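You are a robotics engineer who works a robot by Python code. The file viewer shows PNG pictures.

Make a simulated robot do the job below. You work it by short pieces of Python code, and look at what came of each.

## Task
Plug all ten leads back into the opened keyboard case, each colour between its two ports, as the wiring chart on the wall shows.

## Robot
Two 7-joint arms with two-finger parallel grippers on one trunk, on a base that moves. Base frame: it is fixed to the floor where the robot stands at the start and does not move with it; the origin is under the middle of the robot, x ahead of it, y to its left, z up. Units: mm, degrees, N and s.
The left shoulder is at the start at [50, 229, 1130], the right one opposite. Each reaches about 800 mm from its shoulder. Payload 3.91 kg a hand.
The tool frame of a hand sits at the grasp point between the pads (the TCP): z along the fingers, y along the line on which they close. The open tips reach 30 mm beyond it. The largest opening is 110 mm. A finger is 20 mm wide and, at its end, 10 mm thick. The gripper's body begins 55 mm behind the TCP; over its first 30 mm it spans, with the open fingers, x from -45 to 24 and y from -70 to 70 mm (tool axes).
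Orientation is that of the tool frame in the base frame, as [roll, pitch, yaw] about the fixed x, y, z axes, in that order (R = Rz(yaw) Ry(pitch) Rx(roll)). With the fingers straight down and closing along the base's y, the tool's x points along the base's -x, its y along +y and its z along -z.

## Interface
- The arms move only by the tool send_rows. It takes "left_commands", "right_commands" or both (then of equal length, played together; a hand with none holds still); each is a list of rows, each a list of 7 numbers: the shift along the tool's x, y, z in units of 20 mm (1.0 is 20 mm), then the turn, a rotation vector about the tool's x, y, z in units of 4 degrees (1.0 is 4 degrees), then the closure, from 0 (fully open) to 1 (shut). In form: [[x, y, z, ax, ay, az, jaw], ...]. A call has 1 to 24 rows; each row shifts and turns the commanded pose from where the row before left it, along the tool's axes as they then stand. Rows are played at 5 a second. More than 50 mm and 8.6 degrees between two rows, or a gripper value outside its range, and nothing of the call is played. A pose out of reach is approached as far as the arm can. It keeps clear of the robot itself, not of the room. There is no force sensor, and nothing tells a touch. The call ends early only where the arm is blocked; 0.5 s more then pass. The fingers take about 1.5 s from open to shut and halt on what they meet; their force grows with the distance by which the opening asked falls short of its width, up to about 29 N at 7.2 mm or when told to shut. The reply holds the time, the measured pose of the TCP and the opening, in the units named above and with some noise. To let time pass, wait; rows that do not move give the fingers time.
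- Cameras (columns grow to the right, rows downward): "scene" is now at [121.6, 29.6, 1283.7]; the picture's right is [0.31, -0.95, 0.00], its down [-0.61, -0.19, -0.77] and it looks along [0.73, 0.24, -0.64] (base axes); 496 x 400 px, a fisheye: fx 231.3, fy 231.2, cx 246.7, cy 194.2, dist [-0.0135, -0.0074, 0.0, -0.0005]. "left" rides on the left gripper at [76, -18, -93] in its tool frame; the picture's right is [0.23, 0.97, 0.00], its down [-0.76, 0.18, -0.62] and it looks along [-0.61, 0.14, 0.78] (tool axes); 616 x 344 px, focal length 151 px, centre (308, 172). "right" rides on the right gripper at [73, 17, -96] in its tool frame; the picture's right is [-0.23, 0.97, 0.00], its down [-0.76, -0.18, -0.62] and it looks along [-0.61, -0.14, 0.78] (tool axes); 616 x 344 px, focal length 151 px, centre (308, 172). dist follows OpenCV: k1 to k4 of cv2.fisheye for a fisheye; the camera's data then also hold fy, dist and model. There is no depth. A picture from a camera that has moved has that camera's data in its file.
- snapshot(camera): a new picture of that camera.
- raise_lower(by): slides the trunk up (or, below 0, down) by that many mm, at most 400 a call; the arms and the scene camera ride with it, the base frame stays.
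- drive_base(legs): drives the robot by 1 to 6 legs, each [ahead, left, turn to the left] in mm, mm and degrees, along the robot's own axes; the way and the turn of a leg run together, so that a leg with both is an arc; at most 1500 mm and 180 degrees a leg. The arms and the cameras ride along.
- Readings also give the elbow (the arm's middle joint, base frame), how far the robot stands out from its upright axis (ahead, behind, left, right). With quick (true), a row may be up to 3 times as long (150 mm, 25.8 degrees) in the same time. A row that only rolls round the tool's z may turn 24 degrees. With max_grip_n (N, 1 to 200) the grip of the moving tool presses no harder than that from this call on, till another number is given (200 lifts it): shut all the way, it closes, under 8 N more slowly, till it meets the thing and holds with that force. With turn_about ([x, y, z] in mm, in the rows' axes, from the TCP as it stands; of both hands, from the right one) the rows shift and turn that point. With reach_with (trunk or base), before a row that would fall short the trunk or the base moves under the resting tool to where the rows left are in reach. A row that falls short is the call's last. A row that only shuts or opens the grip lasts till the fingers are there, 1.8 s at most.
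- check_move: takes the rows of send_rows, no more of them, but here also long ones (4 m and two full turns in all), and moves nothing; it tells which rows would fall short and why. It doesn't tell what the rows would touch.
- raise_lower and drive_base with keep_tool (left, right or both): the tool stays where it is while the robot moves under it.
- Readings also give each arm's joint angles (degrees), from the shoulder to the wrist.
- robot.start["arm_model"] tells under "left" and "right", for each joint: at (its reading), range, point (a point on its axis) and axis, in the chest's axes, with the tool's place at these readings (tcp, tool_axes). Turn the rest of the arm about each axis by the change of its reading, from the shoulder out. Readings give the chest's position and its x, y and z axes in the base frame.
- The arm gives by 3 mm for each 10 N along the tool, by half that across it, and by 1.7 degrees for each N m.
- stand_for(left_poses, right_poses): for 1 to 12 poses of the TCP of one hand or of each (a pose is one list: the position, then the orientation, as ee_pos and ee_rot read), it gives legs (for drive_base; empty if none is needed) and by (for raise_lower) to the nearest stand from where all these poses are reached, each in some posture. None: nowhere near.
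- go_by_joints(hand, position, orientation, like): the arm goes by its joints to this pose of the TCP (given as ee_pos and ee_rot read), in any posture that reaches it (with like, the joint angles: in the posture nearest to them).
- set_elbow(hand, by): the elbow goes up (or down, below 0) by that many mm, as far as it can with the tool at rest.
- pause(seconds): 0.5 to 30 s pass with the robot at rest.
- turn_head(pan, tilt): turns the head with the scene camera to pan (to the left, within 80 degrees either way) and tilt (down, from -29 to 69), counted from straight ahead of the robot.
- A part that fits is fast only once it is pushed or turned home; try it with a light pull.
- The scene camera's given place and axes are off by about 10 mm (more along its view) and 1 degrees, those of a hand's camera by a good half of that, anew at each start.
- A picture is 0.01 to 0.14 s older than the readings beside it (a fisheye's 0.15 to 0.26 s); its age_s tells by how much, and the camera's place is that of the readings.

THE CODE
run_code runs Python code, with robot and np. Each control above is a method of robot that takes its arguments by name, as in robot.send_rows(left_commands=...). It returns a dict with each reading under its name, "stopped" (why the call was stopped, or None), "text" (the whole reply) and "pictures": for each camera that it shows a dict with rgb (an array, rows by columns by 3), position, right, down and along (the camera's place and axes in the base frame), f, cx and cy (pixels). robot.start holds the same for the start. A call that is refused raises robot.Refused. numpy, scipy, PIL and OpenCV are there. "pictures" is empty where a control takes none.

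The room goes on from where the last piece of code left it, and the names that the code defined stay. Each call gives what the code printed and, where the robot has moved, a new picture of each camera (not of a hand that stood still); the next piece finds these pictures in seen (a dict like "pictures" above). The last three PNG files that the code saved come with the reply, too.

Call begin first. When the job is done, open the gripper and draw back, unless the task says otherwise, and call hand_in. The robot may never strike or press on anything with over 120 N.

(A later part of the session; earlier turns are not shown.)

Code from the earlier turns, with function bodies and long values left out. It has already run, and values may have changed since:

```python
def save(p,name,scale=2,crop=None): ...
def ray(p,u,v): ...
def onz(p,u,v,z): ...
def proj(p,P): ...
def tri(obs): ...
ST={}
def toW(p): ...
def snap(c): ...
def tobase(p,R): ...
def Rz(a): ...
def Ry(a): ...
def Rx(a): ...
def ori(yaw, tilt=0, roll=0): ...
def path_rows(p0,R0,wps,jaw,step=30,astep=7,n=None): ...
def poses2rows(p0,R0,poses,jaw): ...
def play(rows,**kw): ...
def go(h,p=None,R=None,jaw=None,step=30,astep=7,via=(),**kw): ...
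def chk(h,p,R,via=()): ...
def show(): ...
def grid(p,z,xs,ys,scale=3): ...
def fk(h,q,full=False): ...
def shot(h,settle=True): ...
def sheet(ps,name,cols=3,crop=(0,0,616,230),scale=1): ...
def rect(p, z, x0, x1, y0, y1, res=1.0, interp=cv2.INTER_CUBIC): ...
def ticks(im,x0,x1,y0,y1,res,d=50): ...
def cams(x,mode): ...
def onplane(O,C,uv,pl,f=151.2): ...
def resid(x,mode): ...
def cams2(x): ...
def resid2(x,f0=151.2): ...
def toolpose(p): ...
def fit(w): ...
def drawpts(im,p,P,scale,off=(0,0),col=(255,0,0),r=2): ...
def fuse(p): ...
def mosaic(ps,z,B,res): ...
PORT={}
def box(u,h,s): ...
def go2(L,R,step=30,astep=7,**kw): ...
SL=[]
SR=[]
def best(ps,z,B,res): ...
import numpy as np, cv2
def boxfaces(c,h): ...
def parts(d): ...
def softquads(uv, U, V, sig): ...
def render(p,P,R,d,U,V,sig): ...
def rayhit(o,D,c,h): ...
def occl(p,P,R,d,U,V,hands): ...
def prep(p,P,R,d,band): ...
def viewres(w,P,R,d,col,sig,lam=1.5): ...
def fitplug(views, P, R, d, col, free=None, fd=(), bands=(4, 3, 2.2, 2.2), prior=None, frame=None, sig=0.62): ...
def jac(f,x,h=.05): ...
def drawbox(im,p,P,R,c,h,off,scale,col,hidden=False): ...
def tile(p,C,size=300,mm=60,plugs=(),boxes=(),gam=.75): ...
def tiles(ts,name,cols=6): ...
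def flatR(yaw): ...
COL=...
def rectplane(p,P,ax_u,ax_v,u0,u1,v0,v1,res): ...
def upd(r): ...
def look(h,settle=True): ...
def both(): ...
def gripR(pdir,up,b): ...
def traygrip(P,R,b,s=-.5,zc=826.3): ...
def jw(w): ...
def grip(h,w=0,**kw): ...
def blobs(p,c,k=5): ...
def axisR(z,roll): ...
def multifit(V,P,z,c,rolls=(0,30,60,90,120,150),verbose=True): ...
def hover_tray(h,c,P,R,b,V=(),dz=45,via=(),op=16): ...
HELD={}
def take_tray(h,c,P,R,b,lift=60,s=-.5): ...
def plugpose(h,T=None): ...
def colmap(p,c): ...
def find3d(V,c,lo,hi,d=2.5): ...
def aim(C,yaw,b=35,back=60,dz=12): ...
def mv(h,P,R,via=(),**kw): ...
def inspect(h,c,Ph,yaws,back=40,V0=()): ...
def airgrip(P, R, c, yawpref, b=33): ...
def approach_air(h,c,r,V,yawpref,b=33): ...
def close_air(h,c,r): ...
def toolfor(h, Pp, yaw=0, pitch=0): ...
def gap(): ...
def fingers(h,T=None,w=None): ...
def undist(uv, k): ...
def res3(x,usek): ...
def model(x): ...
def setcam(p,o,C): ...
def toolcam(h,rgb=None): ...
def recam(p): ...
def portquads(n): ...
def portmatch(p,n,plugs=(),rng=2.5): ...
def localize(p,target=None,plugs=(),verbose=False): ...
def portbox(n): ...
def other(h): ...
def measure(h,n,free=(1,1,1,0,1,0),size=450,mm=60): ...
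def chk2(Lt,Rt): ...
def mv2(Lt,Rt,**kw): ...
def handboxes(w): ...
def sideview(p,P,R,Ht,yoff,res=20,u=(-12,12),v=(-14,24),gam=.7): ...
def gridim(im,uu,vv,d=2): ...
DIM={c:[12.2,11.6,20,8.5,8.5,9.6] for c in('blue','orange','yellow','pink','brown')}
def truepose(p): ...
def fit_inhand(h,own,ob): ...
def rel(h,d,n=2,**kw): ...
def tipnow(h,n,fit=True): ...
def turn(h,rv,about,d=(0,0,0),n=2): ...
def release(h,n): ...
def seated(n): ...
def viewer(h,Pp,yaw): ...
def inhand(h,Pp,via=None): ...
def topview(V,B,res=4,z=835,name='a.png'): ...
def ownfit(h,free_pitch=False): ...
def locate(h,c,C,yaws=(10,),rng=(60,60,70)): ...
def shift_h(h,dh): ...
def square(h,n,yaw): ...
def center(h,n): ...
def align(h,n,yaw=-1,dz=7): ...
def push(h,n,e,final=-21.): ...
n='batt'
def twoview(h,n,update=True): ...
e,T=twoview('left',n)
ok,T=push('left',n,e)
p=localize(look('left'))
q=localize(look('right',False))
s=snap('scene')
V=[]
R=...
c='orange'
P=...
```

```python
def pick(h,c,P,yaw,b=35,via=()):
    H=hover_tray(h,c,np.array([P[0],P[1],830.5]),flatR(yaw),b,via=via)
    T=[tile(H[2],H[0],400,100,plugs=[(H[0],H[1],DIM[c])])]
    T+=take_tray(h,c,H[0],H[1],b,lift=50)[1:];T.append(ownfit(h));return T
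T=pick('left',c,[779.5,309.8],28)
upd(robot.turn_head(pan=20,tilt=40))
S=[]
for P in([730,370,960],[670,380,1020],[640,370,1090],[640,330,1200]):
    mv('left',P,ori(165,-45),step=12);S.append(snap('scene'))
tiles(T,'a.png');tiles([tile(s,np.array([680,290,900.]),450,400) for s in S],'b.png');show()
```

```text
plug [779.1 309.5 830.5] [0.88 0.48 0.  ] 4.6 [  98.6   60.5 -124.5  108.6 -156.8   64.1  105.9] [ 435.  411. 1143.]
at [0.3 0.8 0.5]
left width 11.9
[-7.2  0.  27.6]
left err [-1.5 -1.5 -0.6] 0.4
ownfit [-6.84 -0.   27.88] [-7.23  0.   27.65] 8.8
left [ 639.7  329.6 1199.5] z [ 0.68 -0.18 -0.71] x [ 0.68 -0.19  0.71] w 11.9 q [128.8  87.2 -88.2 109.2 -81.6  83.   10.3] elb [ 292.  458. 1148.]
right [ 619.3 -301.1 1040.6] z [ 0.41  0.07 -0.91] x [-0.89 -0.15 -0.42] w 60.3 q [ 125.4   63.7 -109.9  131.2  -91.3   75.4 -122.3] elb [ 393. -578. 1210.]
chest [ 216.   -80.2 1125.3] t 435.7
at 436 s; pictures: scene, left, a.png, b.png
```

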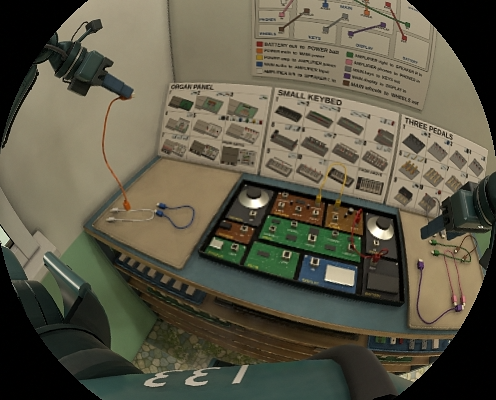

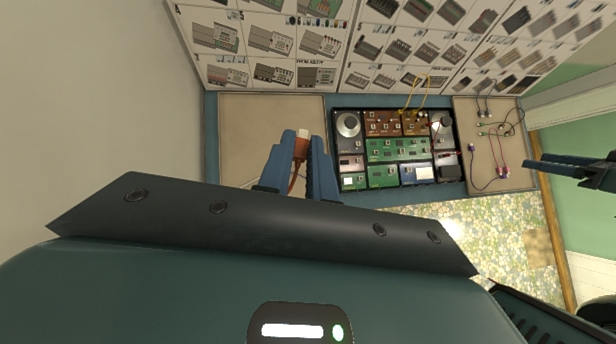

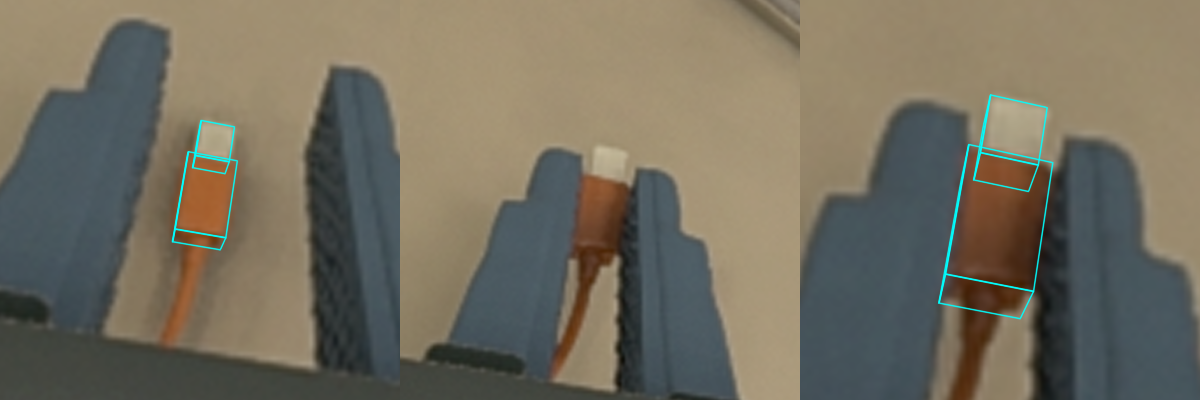

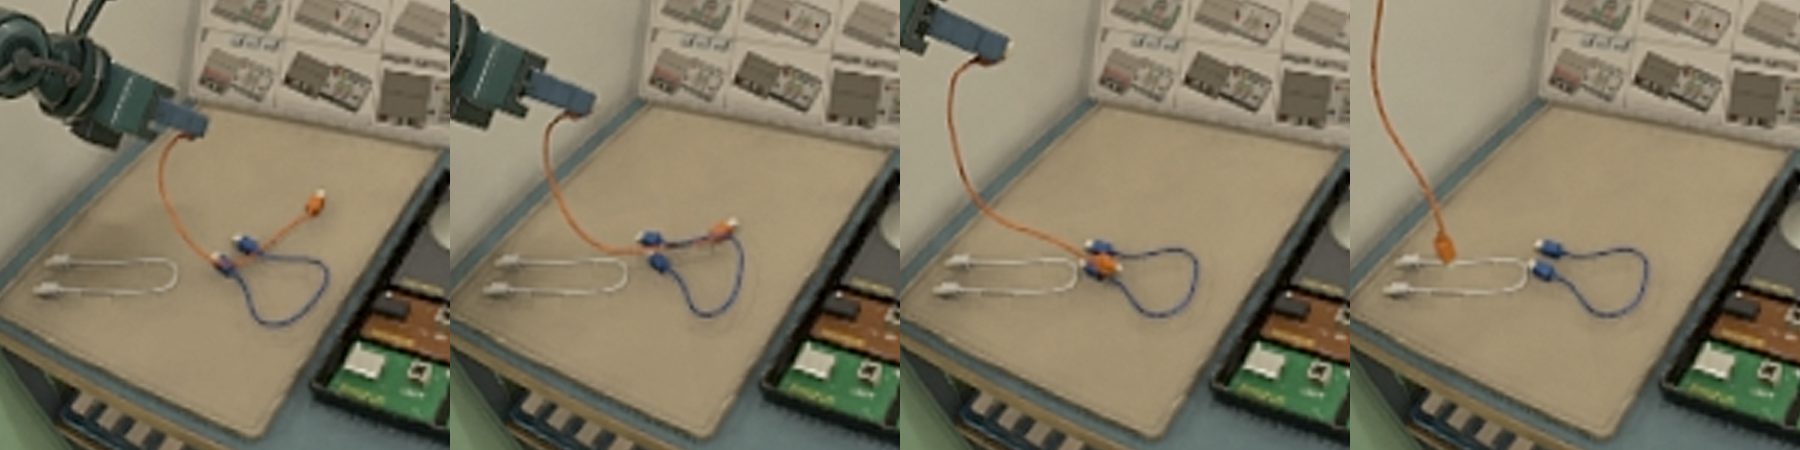

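```python
upd(robot.turn_head(pan=0,tilt=30))
mv('left',[680,-60,1280],ori(90,-45),via=[([680,150,1270],ori(110,-45))],step=25)
Ph,T=locate('right',c,[680,-25,1020],(45,10))
r,V=inspect('right',c,Ph,[-20,20,58])
tiles(T[:2]+[tile(p,r[0],300,60,plugs=[r[:3]]) for p in V],'a.png')
```

```text
found [ 670.   -20.  1017.5] -0.84
blob [ 663.75  -21.25 1021.25] -0.66
[ 664.7  -19.8 1016.5] z [ 0.02 -0.01 -1.  ] x [ 0.96 -0.27  0.02] 9.62
[ 664.7  -19.8 1016.6] z [ 0.02 -0.01 -1.  ] x [ 0.96 -0.27  0.02] 9.71
[ 664.   -20.2 1016.7] z [ 0.01 -0.01 -1.  ] x [ 0.74 -0.67  0.02] 12.0
[ 664.   -20.2 1016.7] z [ 0.01 -0.01 -1.  ] x [ 0.74 -0.67  0.02] 12.04
at 454 s; pictures: scene, right, left, a.png
```

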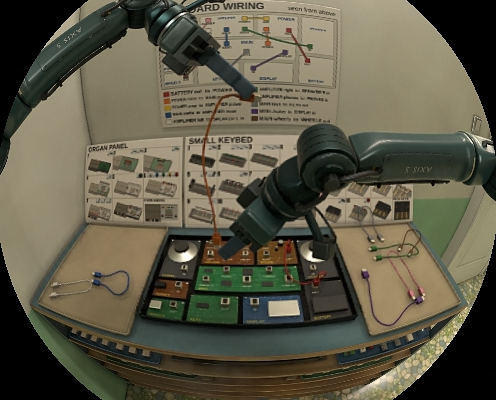

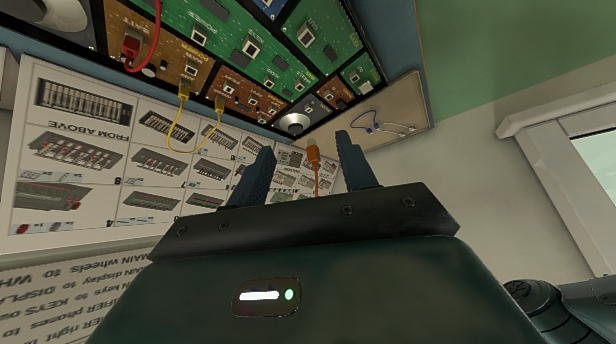

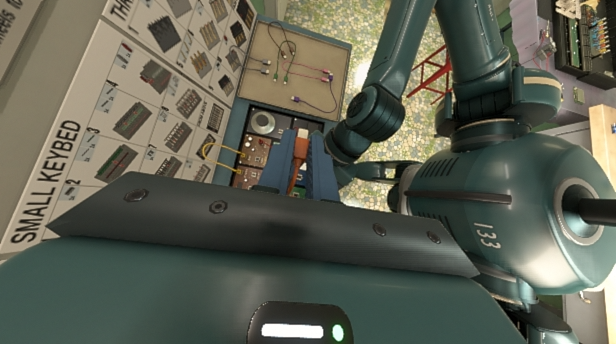

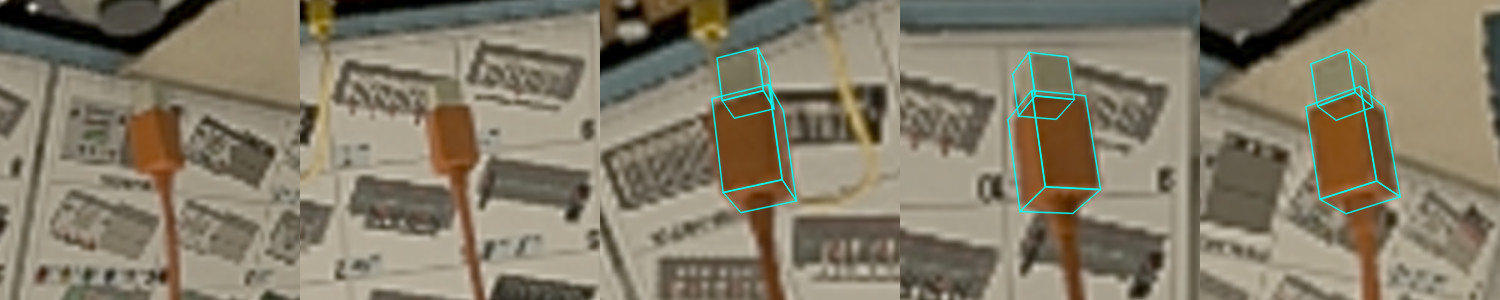

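```python
mv('right',*aim(r[0],15,back=45,dz=8))
r2,T=approach_air('right',c,r,V,0)
T=T[1:]+[close_air('right',c,r2)]
mv2(([680,-30,1225],ori(85,-42)),toolfor('right',[680,-110,1020],0),step=20);print(gap())
mv2(([690,40,1130],ori(45,-5)),toolfor('right',[700,-150,1010],0),step=20);print(gap())
mv2(toolfor('left',[710,30,1010],0),toolfor('right',[700,-160,1010],0),step=20);print(gap())
T+=inhand('right',[700,-160,1000])[1:];T+=inhand('left',[700,-30,1010])[1:]
tiles(T,'a.png',3)
```

```text
right err [1.  1.9 0.5] 0.2
yaw -15
moved [ 0.6  0.5 -0.3] 10.1
in hand [ 0.7 -0.3 25.5] 9.9
right width 11.6
192.0
215.0
189.0
right loc [ 0.2  0.2  0.1  0.  -0.  -0. ] 7 rms 0.04 []
left loc [ 0.1  0.4  0.3 -0.  -0.   0. ] 8 rms 0.13 []
g [-0.08  0.43 25.15] was [ 0.7  0.  25.5] b 36.6 cost 8.7
left loc [-0.3 -0.5 -0.4 -0.   0.1 -0.1] 10 rms 0.04 []
right loc [-0.4 -0.2 -0.3 -0.   0.   0. ] 7 rms 0.04 []
g [-6.87 -0.11 28.72] was [-6.8 -0.  27.9] b 34.6 cost 9.5
at 472 s; pictures: scene, right, left, a.png
```

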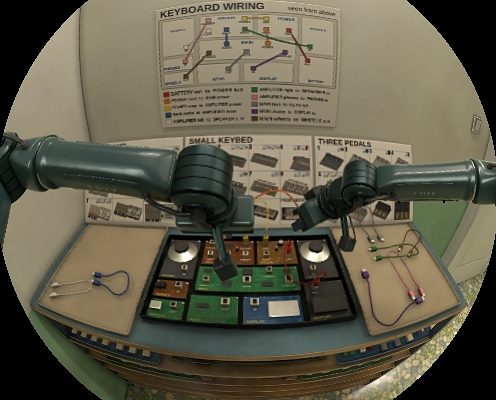

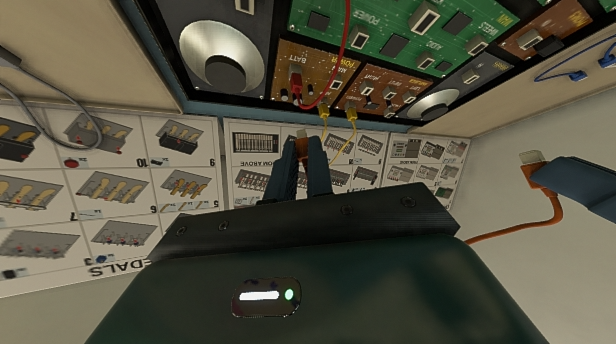

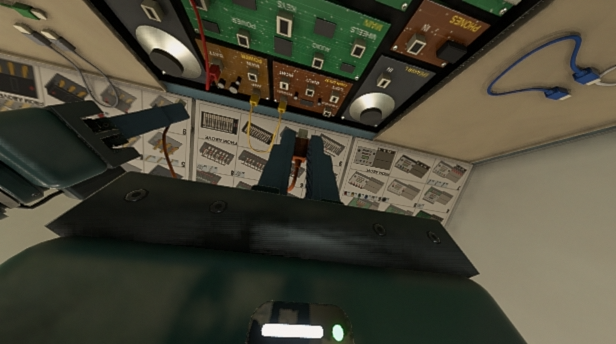

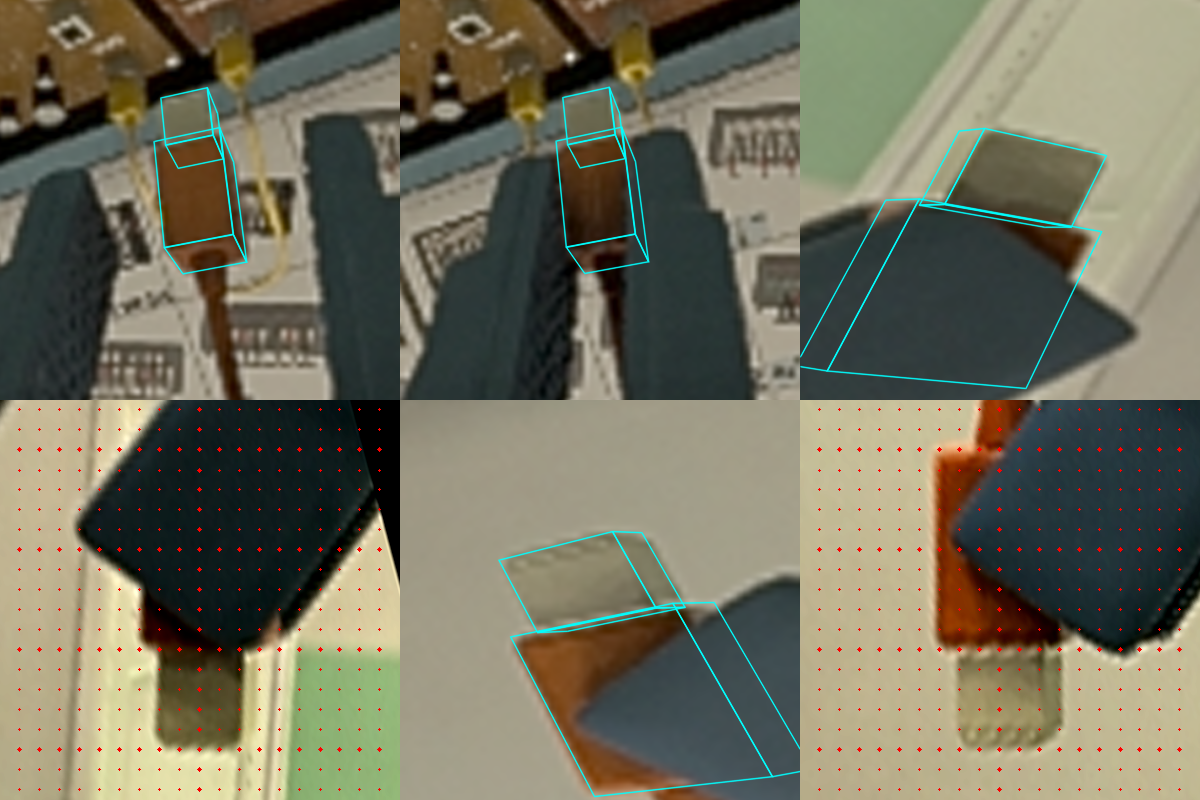

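```python
GA=np.array([1,0,26.3])
def center(h,n):
    for i in range(4):
        e,p,t=tipnow(h,n)
        if np.linalg.norm(e[:2])<.6: break
        k=.8 if i==0 else .5
        rel(h,[-e[0]*k,-e[1]*k,0])
    return e,t
n='pow_main'
mv2(toolfor('left',[700,30,1000],0),toolfor('right',[720,-160,990],0),step=20)
mv2(toolfor('left',[770,50,960],-5),toolfor('right',[780,-126,920],-1),step=20);print(gap())
e,t=align('right',n);ok,T=push('right',n,e);tiles([t]+T,'a.png');print(ok)
```

```text
180.0
right loc [ 0.  -0.1  0.5  0.  -0.   0.1] 6 rms 0.09 []
tip-port [ 0.89 -1.47  7.17] axis [ 0.003  0.002 -1.   ] slip [-0.2  0.  -0.4]
right loc [ 0.  -0.5  0.2  0.  -0.   0. ] 6 rms 0.11 []
tip-port [0.04 0.44 6.27] axis [ 0.003  0.002 -1.   ] slip [-0.2  0.1 -0.4]
right loc [-0.4  0.   0.3  0.  -0.   0.1] 6 rms 0.12 []
tip-port [0.17 0.44 2.15] axis [ 0.003  0.002 -1.   ] 
right loc [-0.8 -0.   0.   0.   0.   0. ] 7 rms 0.09 []
tip-port [ 0.03  0.08 -3.27] axis [ 0.007  0.002 -1.   ] slip [-0.1  0.1 -0.3]
cmd -12 right loc [-0.2 -0.1 -0.1  0.  -0.   0.1] 8 rms 0.11 []
tip-port [ 0.09  0.1  -6.11] axis [ 0.014  0.001 -1.   ] slip [-0.2  0.1 -0.4]
cmd -17 right loc [ 0.1  0.2  1.   0.1 -0.1  0.1] 8 rms 0.08 []
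tip-port [ 0.27  0.07 -9.94] axis [ 0.013 -0.001 -1.   ] slip [-0.2 -0.2 -0.5]
cmd -21.0 right loc [-0.1 -0.3  1.2  0.1 -0.1  0.1] 8 rms 0.12 []
tip-port [ 0.33  0.11 -9.93] axis [ 0.019 -0.002 -1.   ] slip [-0.2 -0.  -0.4]
right loc [-0.7 -0.3  1.   0.  -0.   0.1] 8 rms 0.13 []
tip-port [ 0.24  0.13 -9.98] axis [ 0.006 -0.001 -1.   ] 
True
at 487 s; pictures: scene, right, left, a.png
```

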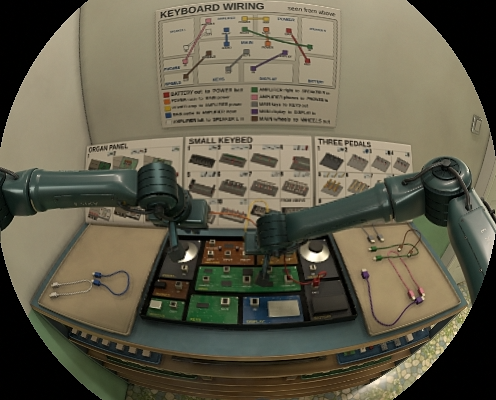

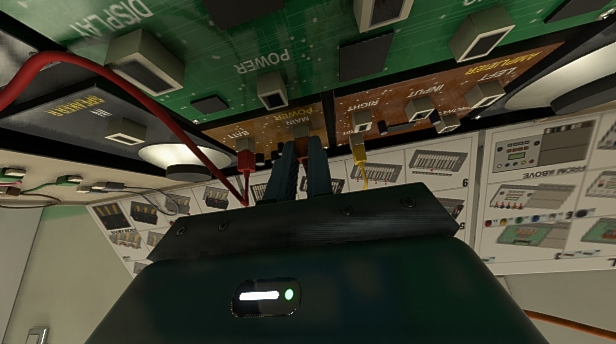

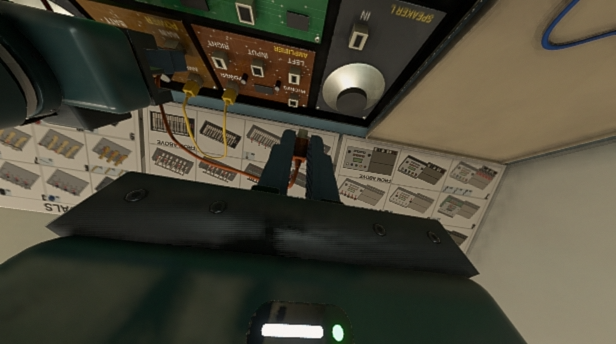

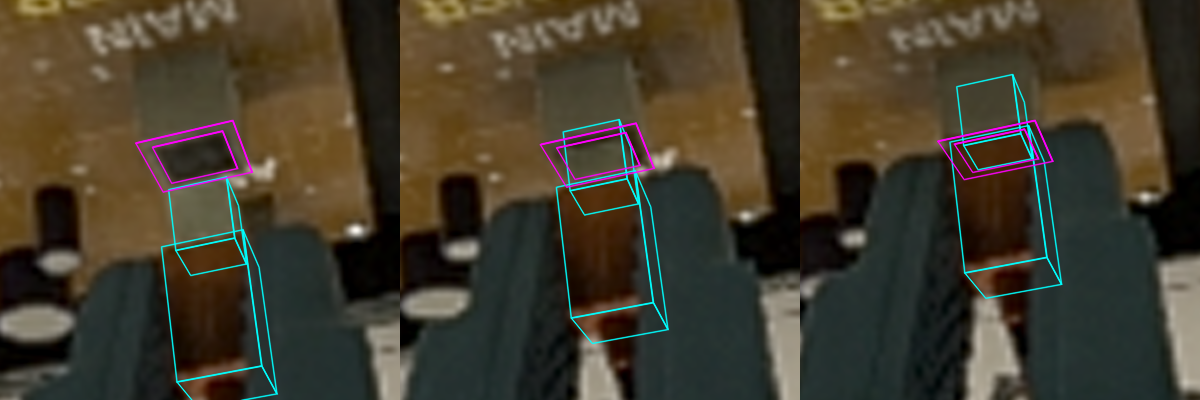

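```python
release('right',n)
go('right',[690,-330,990],ori(15,30),via=[([715,-150,975],ori(0,33))],step=20)
n='main_power'
mv('left',*toolfor('left',[740,-129,915],-1),via=[toolfor('left',[730,-60,1010],-1),toolfor('left',[735,-125,990],-1)],step=20)
e,t=align('left',n);ok,T=push('left',n,e);print(ok)
if ok: release('left',n);P,R=ST['left'];go('left',P-R[:,2]*50+[0,0,15],R,step=15)
p=localize(look('left'));q=localize(look('right',False))
tiles([t]+T+[tile(k,np.array([770,-127,890.]),400,200) for k in(p,q)],'a.png')
```

```text
right width 25.6
left err [-1.  -1.3  1.3] 0.5
left loc [ 0.   0.4  0.1  0.1 -0.   0. ] 10 rms 0.12 [(array([ 0.04, -0.02]), np.float64(0.69))]
tip-port [0.14 0.5  6.57] axis [ 0.002  0.001 -1.   ] slip [-0.1  0.1 -0.1]
left loc [ 0.2  0.2 -0.1  0.  -0.  -0. ] 8 rms 0.1 []
tip-port [-0.22  0.42  2.08] axis [ 0.002  0.002 -1.   ] 
left loc [ 0.2  0.2  0.6  0.  -0.  -0. ] 6 rms 0.1 []
tip-port [ 0.14  0.03 -3.37] axis [ 0.009 -0.001 -1.   ] slip [-0.1  0.  -0.2]
cmd -12 left loc [ 0.   0.1  0.8  0.  -0.  -0. ] 6 rms 0.17 []
tip-port [ 0.11 -0.01 -6.1 ] axis [ 0.014  0.002 -1.   ] slip [-0.1  0.1 -0.3]
cmd -17 left loc [-0.4  0.5  0.4  0.1 -0.   0. ] 6 rms 0.21 []
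tip-port [ -0.    -0.17 -10.21] axis [ 0.018 -0.002 -1.   ] slip [-0.1  0.2 -0.3]
cmd -21.0 left loc [-0.1  0.8  0.6  0.  -0.   0. ] 6 rms 0.2 []
tip-port [  0.2   -0.12 -10.52] axis [ 0.024  0.002 -1.   ] slip [-0.1  0.1 -0.3]
left loc [-0.1  0.2  0.   0.  -0.  -0. ] 6 rms 0.15 []
tip-port [ -0.16  -0.21 -10.19] axis [ 0.005 -0.002 -1.   ] 
True
left width 25.7
left loc [ 0.1 -0.3 -0.1 -0.  -0.  -0.1] 13 rms 0.07 []
right loc [-0.2  0.3 -0.   0.   0.   0. ] 2 rms 0.07 []
at 510 s; pictures: scene, right, left, a.png
```

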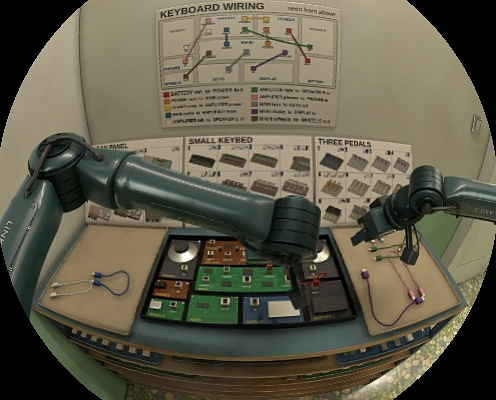

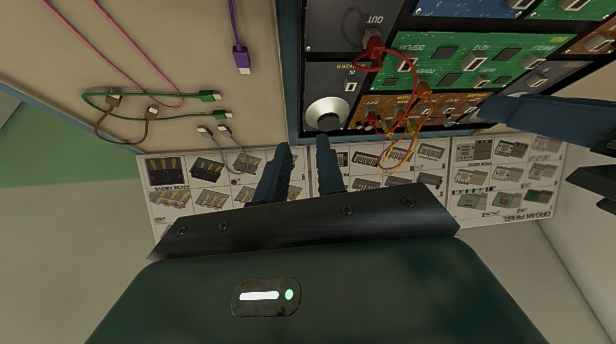

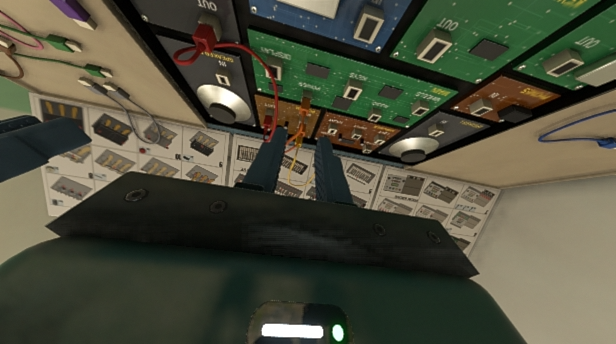

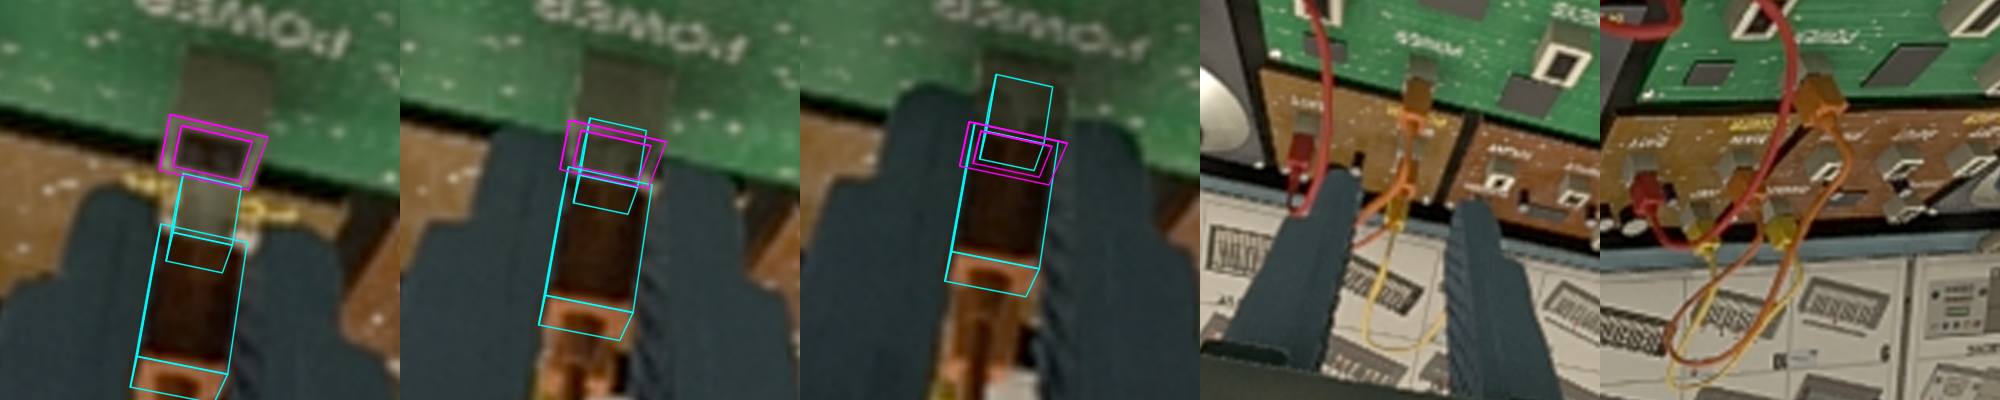

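```python
go('left',[620,120,1040],ori(-10,25),jaw=jw(60),via=[([650,-100,1010],ori(0,30))])
V=[]
for P,R in[([680,-400,980],ori(-60,0)),([740,-520,950],ori(-110,-25)),([700,-560,950],ori(-160,-15))]:
    mv('right',P,R,jaw=jw(30));V.append(look('right'))
topview(V[::-1],(520,940,-740,-330),2.4)
c='green'
for P,y in[([800,-461,830.5],90),([760,-461,830.5],90)]:
    r=fitplug(V,P,flatR(y),DIM[c],COL[c]);print(r[0].round(1),r[1][:,2].round(2),r[1][:,1].round(2),r[3])
```

```text
right err [-1.7 -1.5 -0.1] 0.4
[ 800.3 -461.9  827.8] [-0.01  1.    0.  ] [-0.01 -0.    1.  ] 8.554955974759938
[ 760.1 -461.9  827.1] [-0.  1. -0.] [0.04 0.   1.  ] 8.866147887318858
at 521 s; pictures: scene, right, left, a.png
```

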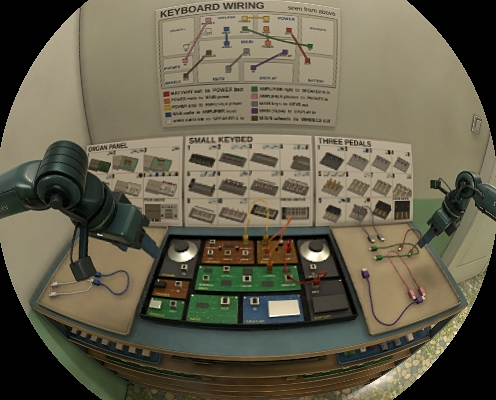

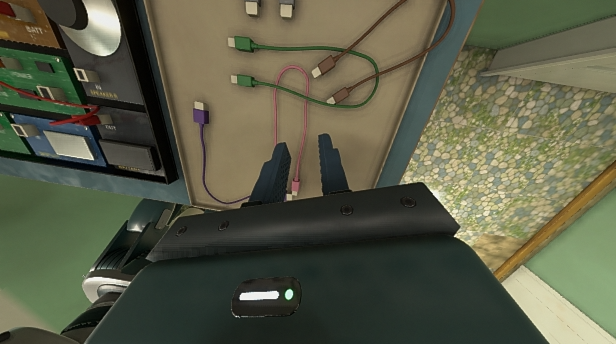

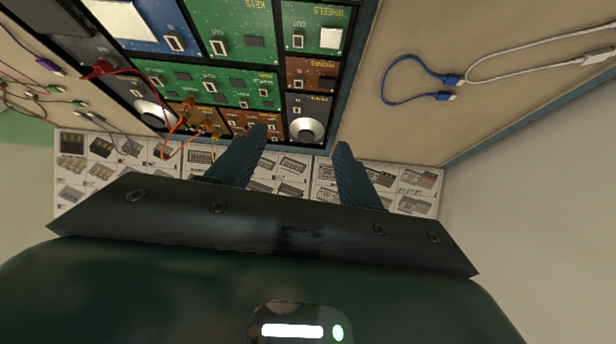

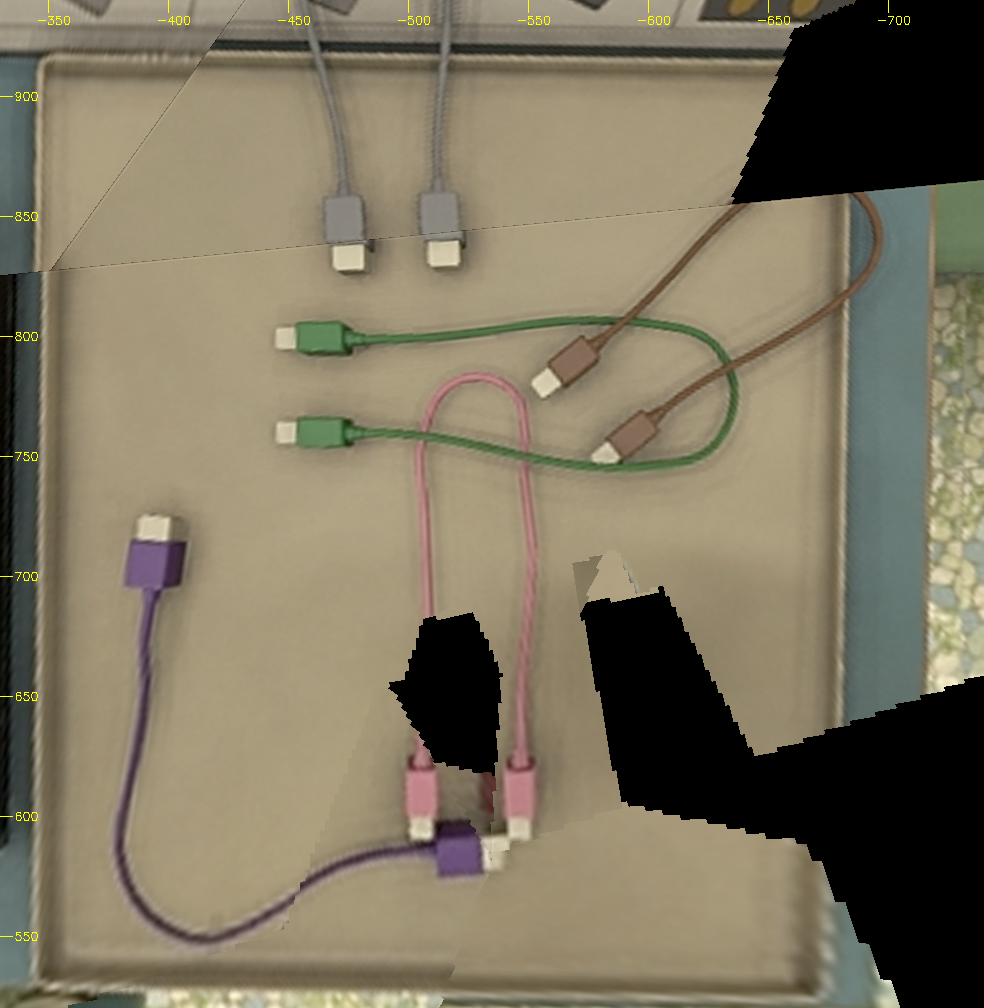

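```python
for VV in(SR,V,SR+V,V[:2],V[1:]):
    for cc,P,y in[('green',[800,-461,829],90),('green',[760,-461,829],90),('gray',[848,-474,829],180),('brown',[790,-568,829],135)]:
        r=fitplug(VV,P,flatR(y),DIM[cc],COL[cc],free=[1,1,1,0,0,1]);print(cc,r[0].round(1),round(r[3],1),end=' | ')
    print()
r=fitplug(V,[760,-461,829],flatR(90),DIM[c],COL[c],free=[1,1,1,0,0,1])
tiles([tile(p,r[0],400,50,plugs=[r[:3]]) for p in V],'a.png')
for p in V: localize(p);recam(p)
print(ST['r']['chest axes'])
```

```text
green [ 800.4 -461.9  829.1] 7.8 | green [ 760.5 -462.2  829.3] 7.9 | gray [ 847.4 -472.5  831.2] 7.0 | brown [ 789.3 -565.7  833.7] 8.0 | 
green [ 800.3 -461.9  827.8] 8.6 | green [ 760.1 -461.9  827.1] 8.9 | gray [ 848.5 -473.3  827.8] 8.3 | brown [ 790.3 -568.9  828. ] 8.7 | 
green [ 800.5 -462.   828.3] 8.3 | green [ 760.4 -462.3  828.5] 8.5 | gray [ 848.4 -473.2  828.4] 8.2 | brown [ 790.1 -568.7  828.3] 8.6 | 
green [ 800.3 -461.8  828.5] 8.6 | green [ 760.  -461.6  827.9] 8.4 | gray [ 848.5 -473.1  828.5] 7.0 | brown [ 790.9 -570.2  823.8] 8.4 | 
green [ 800.6 -461.3  826.2] 8.3 | green [ 760.1 -461.5  826.1] 8.9 | gray [ 849.  -472.9  826.2] 8.6 | brown [ 790.3 -568.9  828. ] 8.7 | 
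[[0.9537, 0.3008, 0.0], [-0.3008, 0.9537, 0.0], [0.0, 0.0, 1.0]]
at 521 s; pictures: a.png
```

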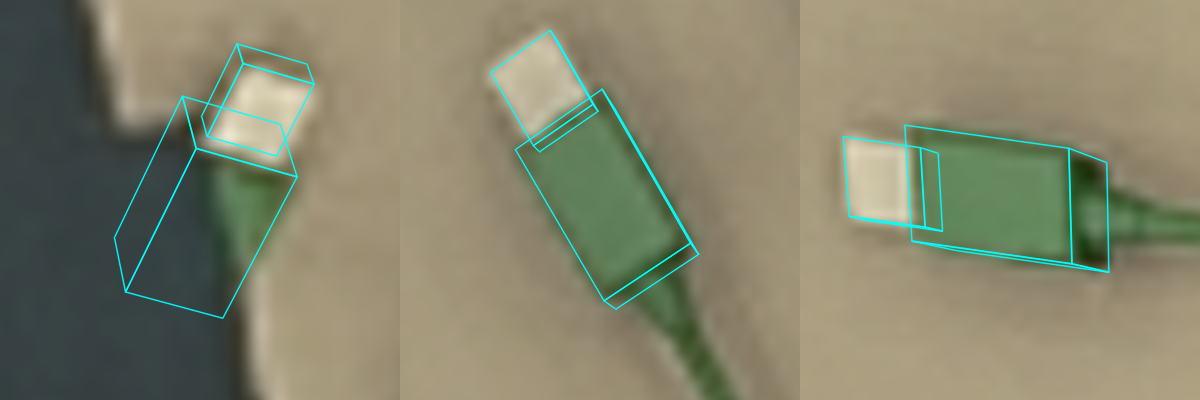

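```python
def take_tray(h,c,P,R,b,lift=60,s=-.5):
    G=traygrip(P,R,b,s=s,zc=P[2]-3.9)
    go(h,G[0]+[0,0,8],G[1],step=15);go(h,G[0],G[1],step=4);print('at',(ST[h][0]-G[0]).round(1))
    p0=look(h,False);grip(h)
    Pt,Rt=ST[h];g=Rt.T@(P-Pt);g[1]=0;HELD[h]=dict(c=c,g=g,R=G[1].T@R);print(g.round(1))
    go(h,Pt+[0,0,lift],G[1],step=15);p2=look(h)
    return [tile(p,p['P']+p['Rt']@[0,0,27],400,100) for p in(p0,p2)]
def pick(h,c,P,yaw,b=35,via=(),z=830.5,lift=50):
    H=hover_tray(h,c,np.array([P[0],P[1],z]),flatR(yaw),b,via=via)
    T=[tile(H[2],H[0],400,100,plugs=[(H[0],H[1],DIM[c])])]
    T+=take_tray(h,c,H[0],H[1],b,lift=lift)[1:];T.append(ownfit(h));return T
T=pick('right',c,[760.2,-462],90,z=829.6,lift=30,via=[([740,-520,950],ori(-110,-35))])
upd(robot.turn_head(pan=-25,tilt=40))
S=[]
for P in([700,-440,930],[640,-430,1010],[630,-430,1110],[640,-430,1220],[660,-400,1320]):
    mv('right',P,ori(-100,-50),step=12);S.append(snap('scene'))
tiles(T,'a.png');tiles([tile(s,np.array([730,-530,880.]),380,450) for s in S],'b.png');show()
```

```text
right hand would fall short: row 3 (row 3: the arm is stretched; short by 12.0 mm and 0.0 degrees; the last pose is in reach with the trunk moved by -50.0 mm; with reach_with the robot looks for a place from which the rows are in reach)
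Traceback (most recent call last):
  File "code77", line 13, in <module>
    T=pick('right',c,[760.2,-462],90,z=829.6,lift=30,via=[([740,-520,950],ori(-110,-35))])
  File "code77", line 11, in pick
    T=[tile(H[2],H[0],400,100,plugs=[(H[0],H[1],DIM[c])])]
            ~^^^
TypeError: 'NoneType' object is not subscriptable
at 521 s; pictures: scene
```

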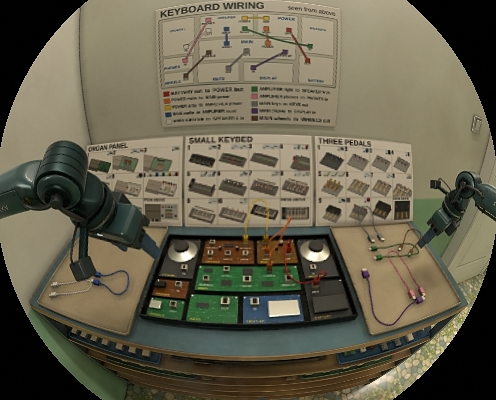

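```python
upd(robot.raise_lower(by=-55,keep_tool='both'));show()
T=pick('right',c,[760.2,-462],90,z=829.6,lift=30,via=[([740,-520,950],ori(-110,-35))])
tiles(T,'a.png');show()
```

```text
left [ 619.5  121.4 1039.6] z [ 0.42 -0.07 -0.9 ] x [-0.89  0.16 -0.43] w 59.6 q [ 122.3   59.   -96.3  127.4  -85.7   83.9 -121.2] elb [ 414.  404. 1165.]
right [ 698.5 -560.6  950.2] z [ 0.24  0.09 -0.97] x [0.91 0.33 0.25] w 29.6 q [ 121.5   74.9 -118.4   85.4  -79.4   78.4  -11.5] elb [ 354. -603. 1118.]
chest [ 215.8  -79.2 1072.8] t 522.2
plug [ 759.9 -461.6  829.6] [0. 1. 0.] 8.5 [  85.5   49.1  -99.7   32.4  -28.4   98.3 -107.9] [ 484. -533. 1053.]
at [ 0.2 -0.5  0.7]
right width 11.5
[-6.6  0.  28.9]
ownfit [-6.64  0.   28.86] [-6.59  0.   28.89] 8.9
left [ 619.5  121.6 1039.4] z [ 0.42 -0.07 -0.9 ] x [-0.89  0.16 -0.43] w 59.6 q [ 122.3   59.1  -96.3  127.4  -85.7   83.9 -121.1] elb [ 414.  404. 1165.]
right [ 760.3 -481.2  881.4] z [ 0.    0.82 -0.57] x [0.   0.57 0.82] w 11.5 q [  82.8   48.   -98.1   30.1  -28.7   98.3 -109.5] elb [ 486. -526. 1044.]
chest [ 215.7  -79.1 1072.8] t 530.3
at 530 s; pictures: scene, right, a.png
```

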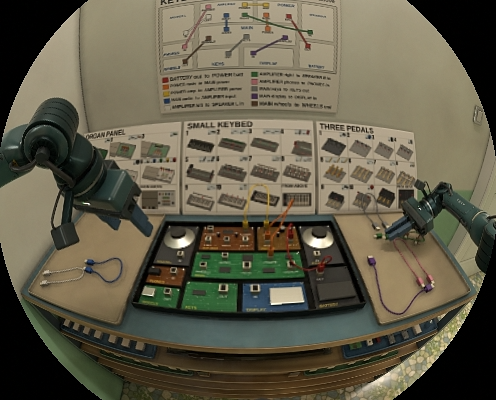

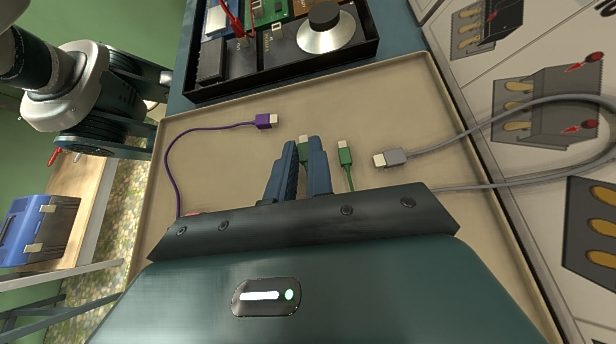

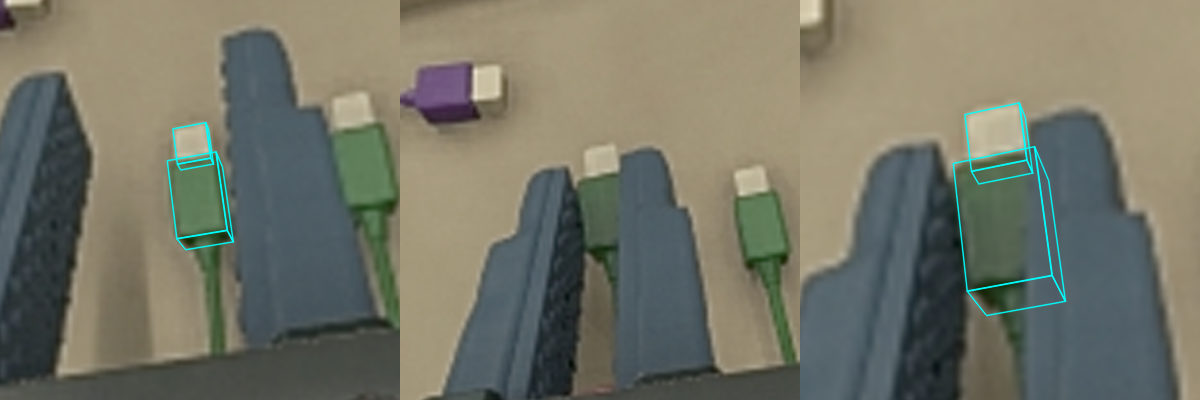

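```python
upd(robot.turn_head(pan=-25,tilt=35))
S=[]
for P in([700,-420,940],[640,-400,1010],[630,-400,1110],[640,-420,1210]):
    mv('right',P,ori(-100,-50),step=12);S.append(snap('scene'))
tiles([tile(s,np.array([730,-530,880.]),450,450) for s in S],'b.png');show()
```

```text
right err [ 1.6  1.9 -0.9] 0.4
left [ 619.9  121.2 1039.8] z [ 0.42 -0.07 -0.9 ] x [-0.89  0.16 -0.43] w 59.6 q [ 122.4   59.   -96.3  127.4  -85.7   84.  -121.2] elb [ 414.  406. 1165.]
right [ 638.2 -420.2 1209.5] z [ 0.13  0.75 -0.64] x [0.11 0.63 0.76] w 11.5 q [121.4  68.1 -82.6  77.  -39.3 100.6 -48.1] elb [ 379. -589. 1147.]
chest [ 216.9  -80.2 1073.6] t 540.8
at 541 s; pictures: scene, right, b.png
```

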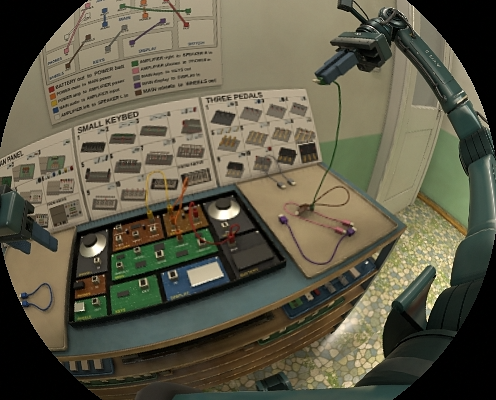

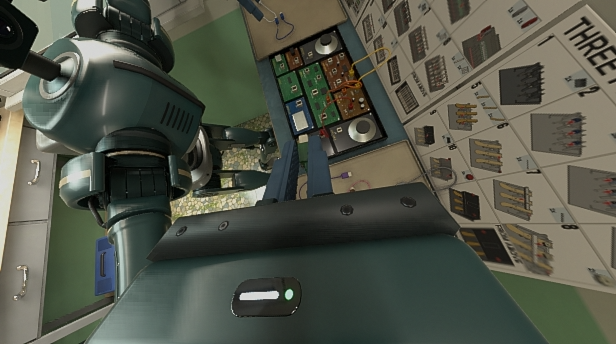

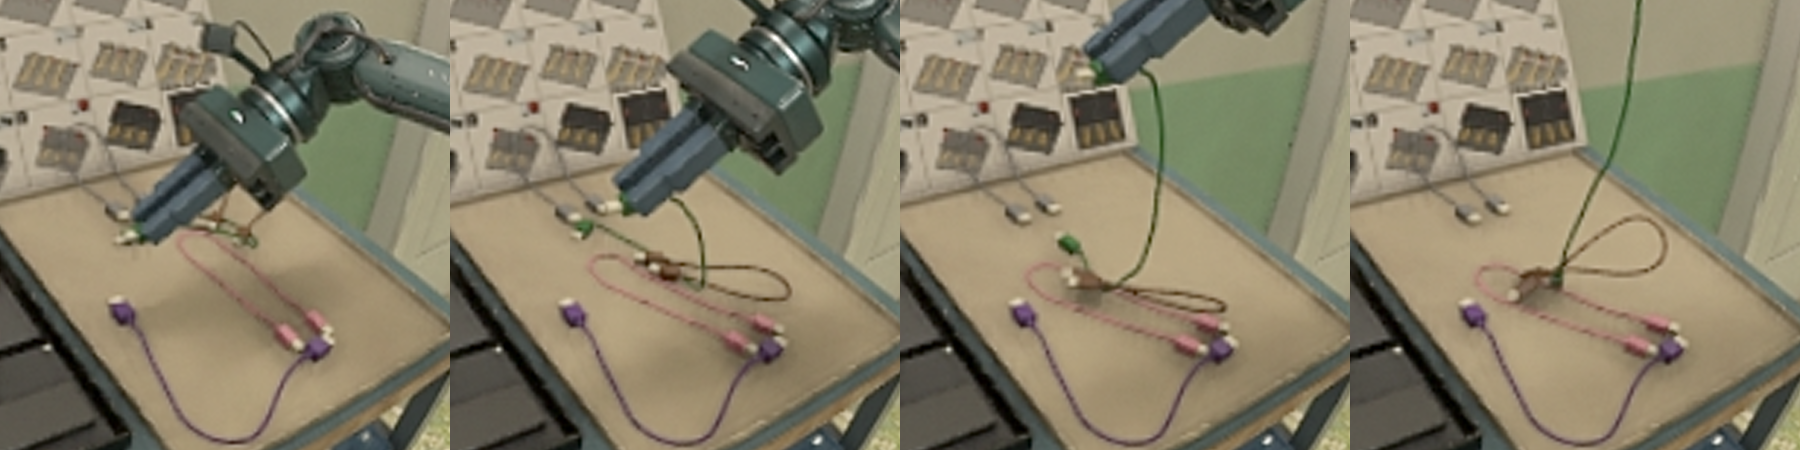

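```python
S=[]
for P in([660,-440,1235],[680,-450,1260],[680,-450,1290]):
    mv('right',P,ori(-100,-50),step=6);upd(robot.pause(seconds=.5));S.append(snap('scene'))
tiles([tile(s,np.array([700,-520,880.]),600,330) for s in S],'b.png')
```

```text
at 551 s; pictures: scene, right, b.png
```

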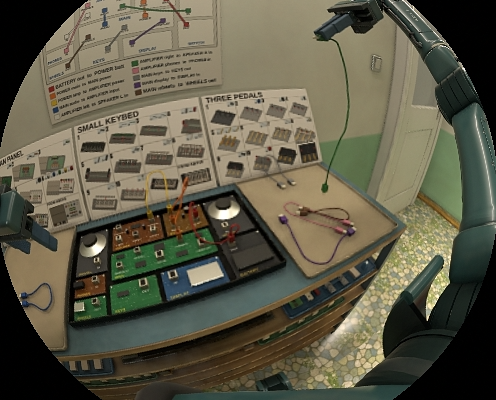

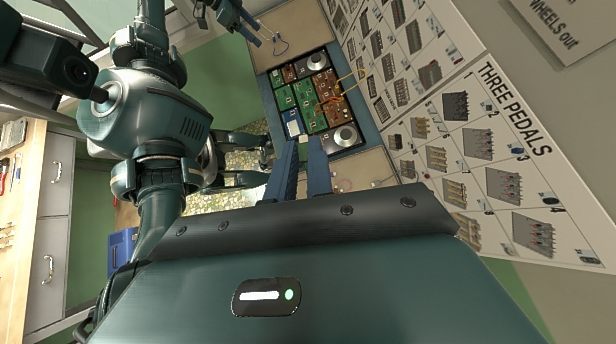

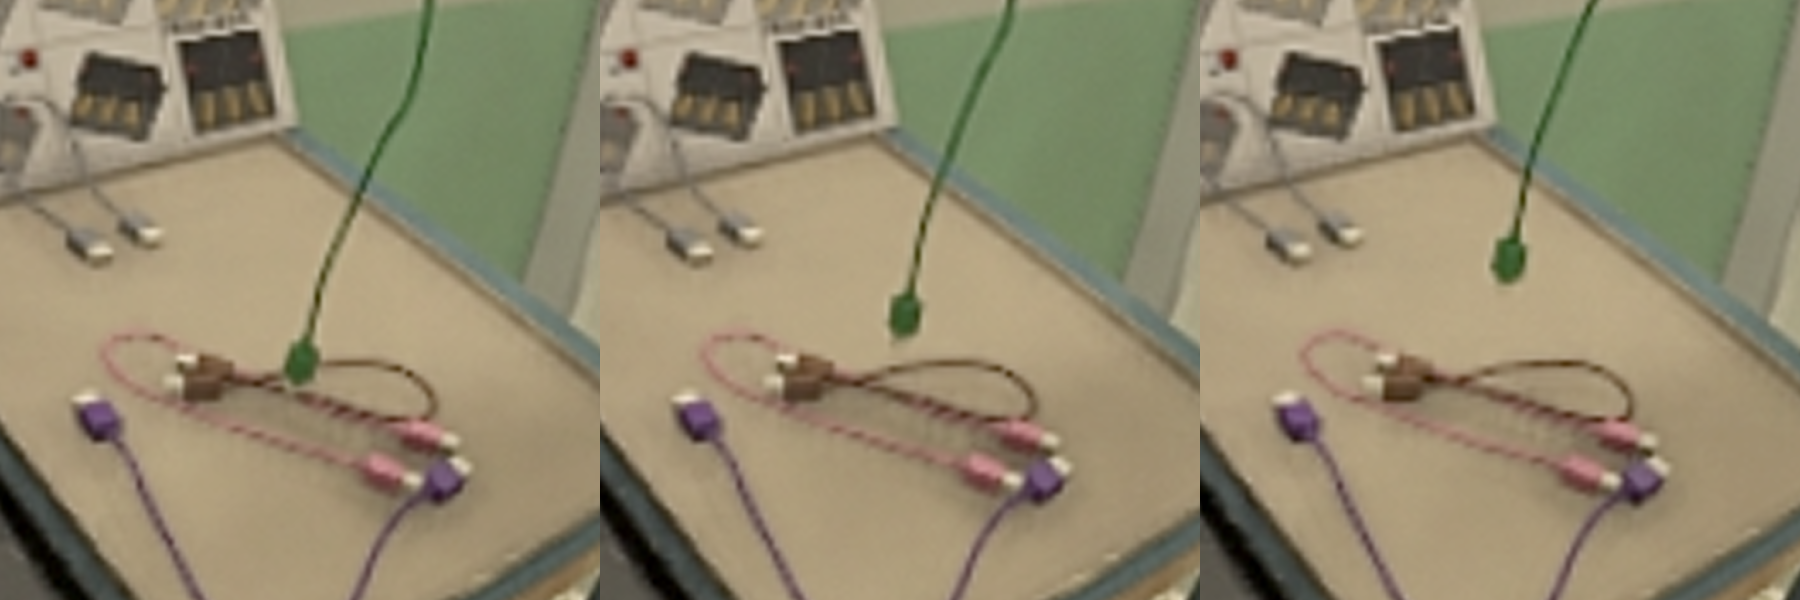

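```python
upd(robot.raise_lower(by=60));upd(robot.turn_head(pan=0,tilt=30))
mv('right',[660,-100,1400],ori(-90,-45),via=[([660,-350,1400],ori(-95,-45))],step=25);show()
Ph,T=locate('left',c,[660,-135,1015],(-45,-10))
r,V=inspect('left',c,Ph,[20,-20,-58])
tiles(T[:2]+[tile(p,r[0],300,60,plugs=[r[:3]]) for p in V],'a.png')
```

```text
left [ 619.7  120.9 1099.8] z [ 0.42 -0.07 -0.9 ] x [-0.89  0.16 -0.43] w 59.6 q [ 122.5   58.9  -95.9  127.1  -85.3   84.3 -121.3] elb [ 417.  403. 1225.]
right [ 660.7  -99.9 1401. ] z [ 0.01  0.71 -0.71] x [0.   0.71 0.71] w 11.5 q [136.4  17.  -91.4  49.9 -28.7  92.  -36.2] elb [ 474. -379. 1349.]
chest [ 216.1  -80.2 1130.4] t 557.0
found [ 605. -100.  945.] -0.88
blob [597.5  -81.25 925.  ] -1.1
[596.4 -80.8 924.4] z [-0.09 -0.1  -0.99] x [ 0.98 -0.19 -0.07] 14.22
[596.8 -80.6 924.1] z [-0.09 -0.07 -0.99] x [ 0.99 -0.1  -0.09] 14.23
[597.2 -81.  923.2] z [-0.15 -0.03 -0.99] x [-0.09 -1.    0.05] 14.28
[596.8 -77.7 924.1] z [ 0.24 -0.01 -0.97] x [ 0.74 -0.65  0.19] 14.41
[598.  -80.7 925. ] z [ 0.05 -0.08 -1.  ] x [-0.13 -0.99  0.08] 14.48
[596.9 -77.6 923.9] z [ 0.22  0.01 -0.98] x [-0.6  -0.79 -0.14] 14.51
at 568 s; pictures: scene, right, left, a.png
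```

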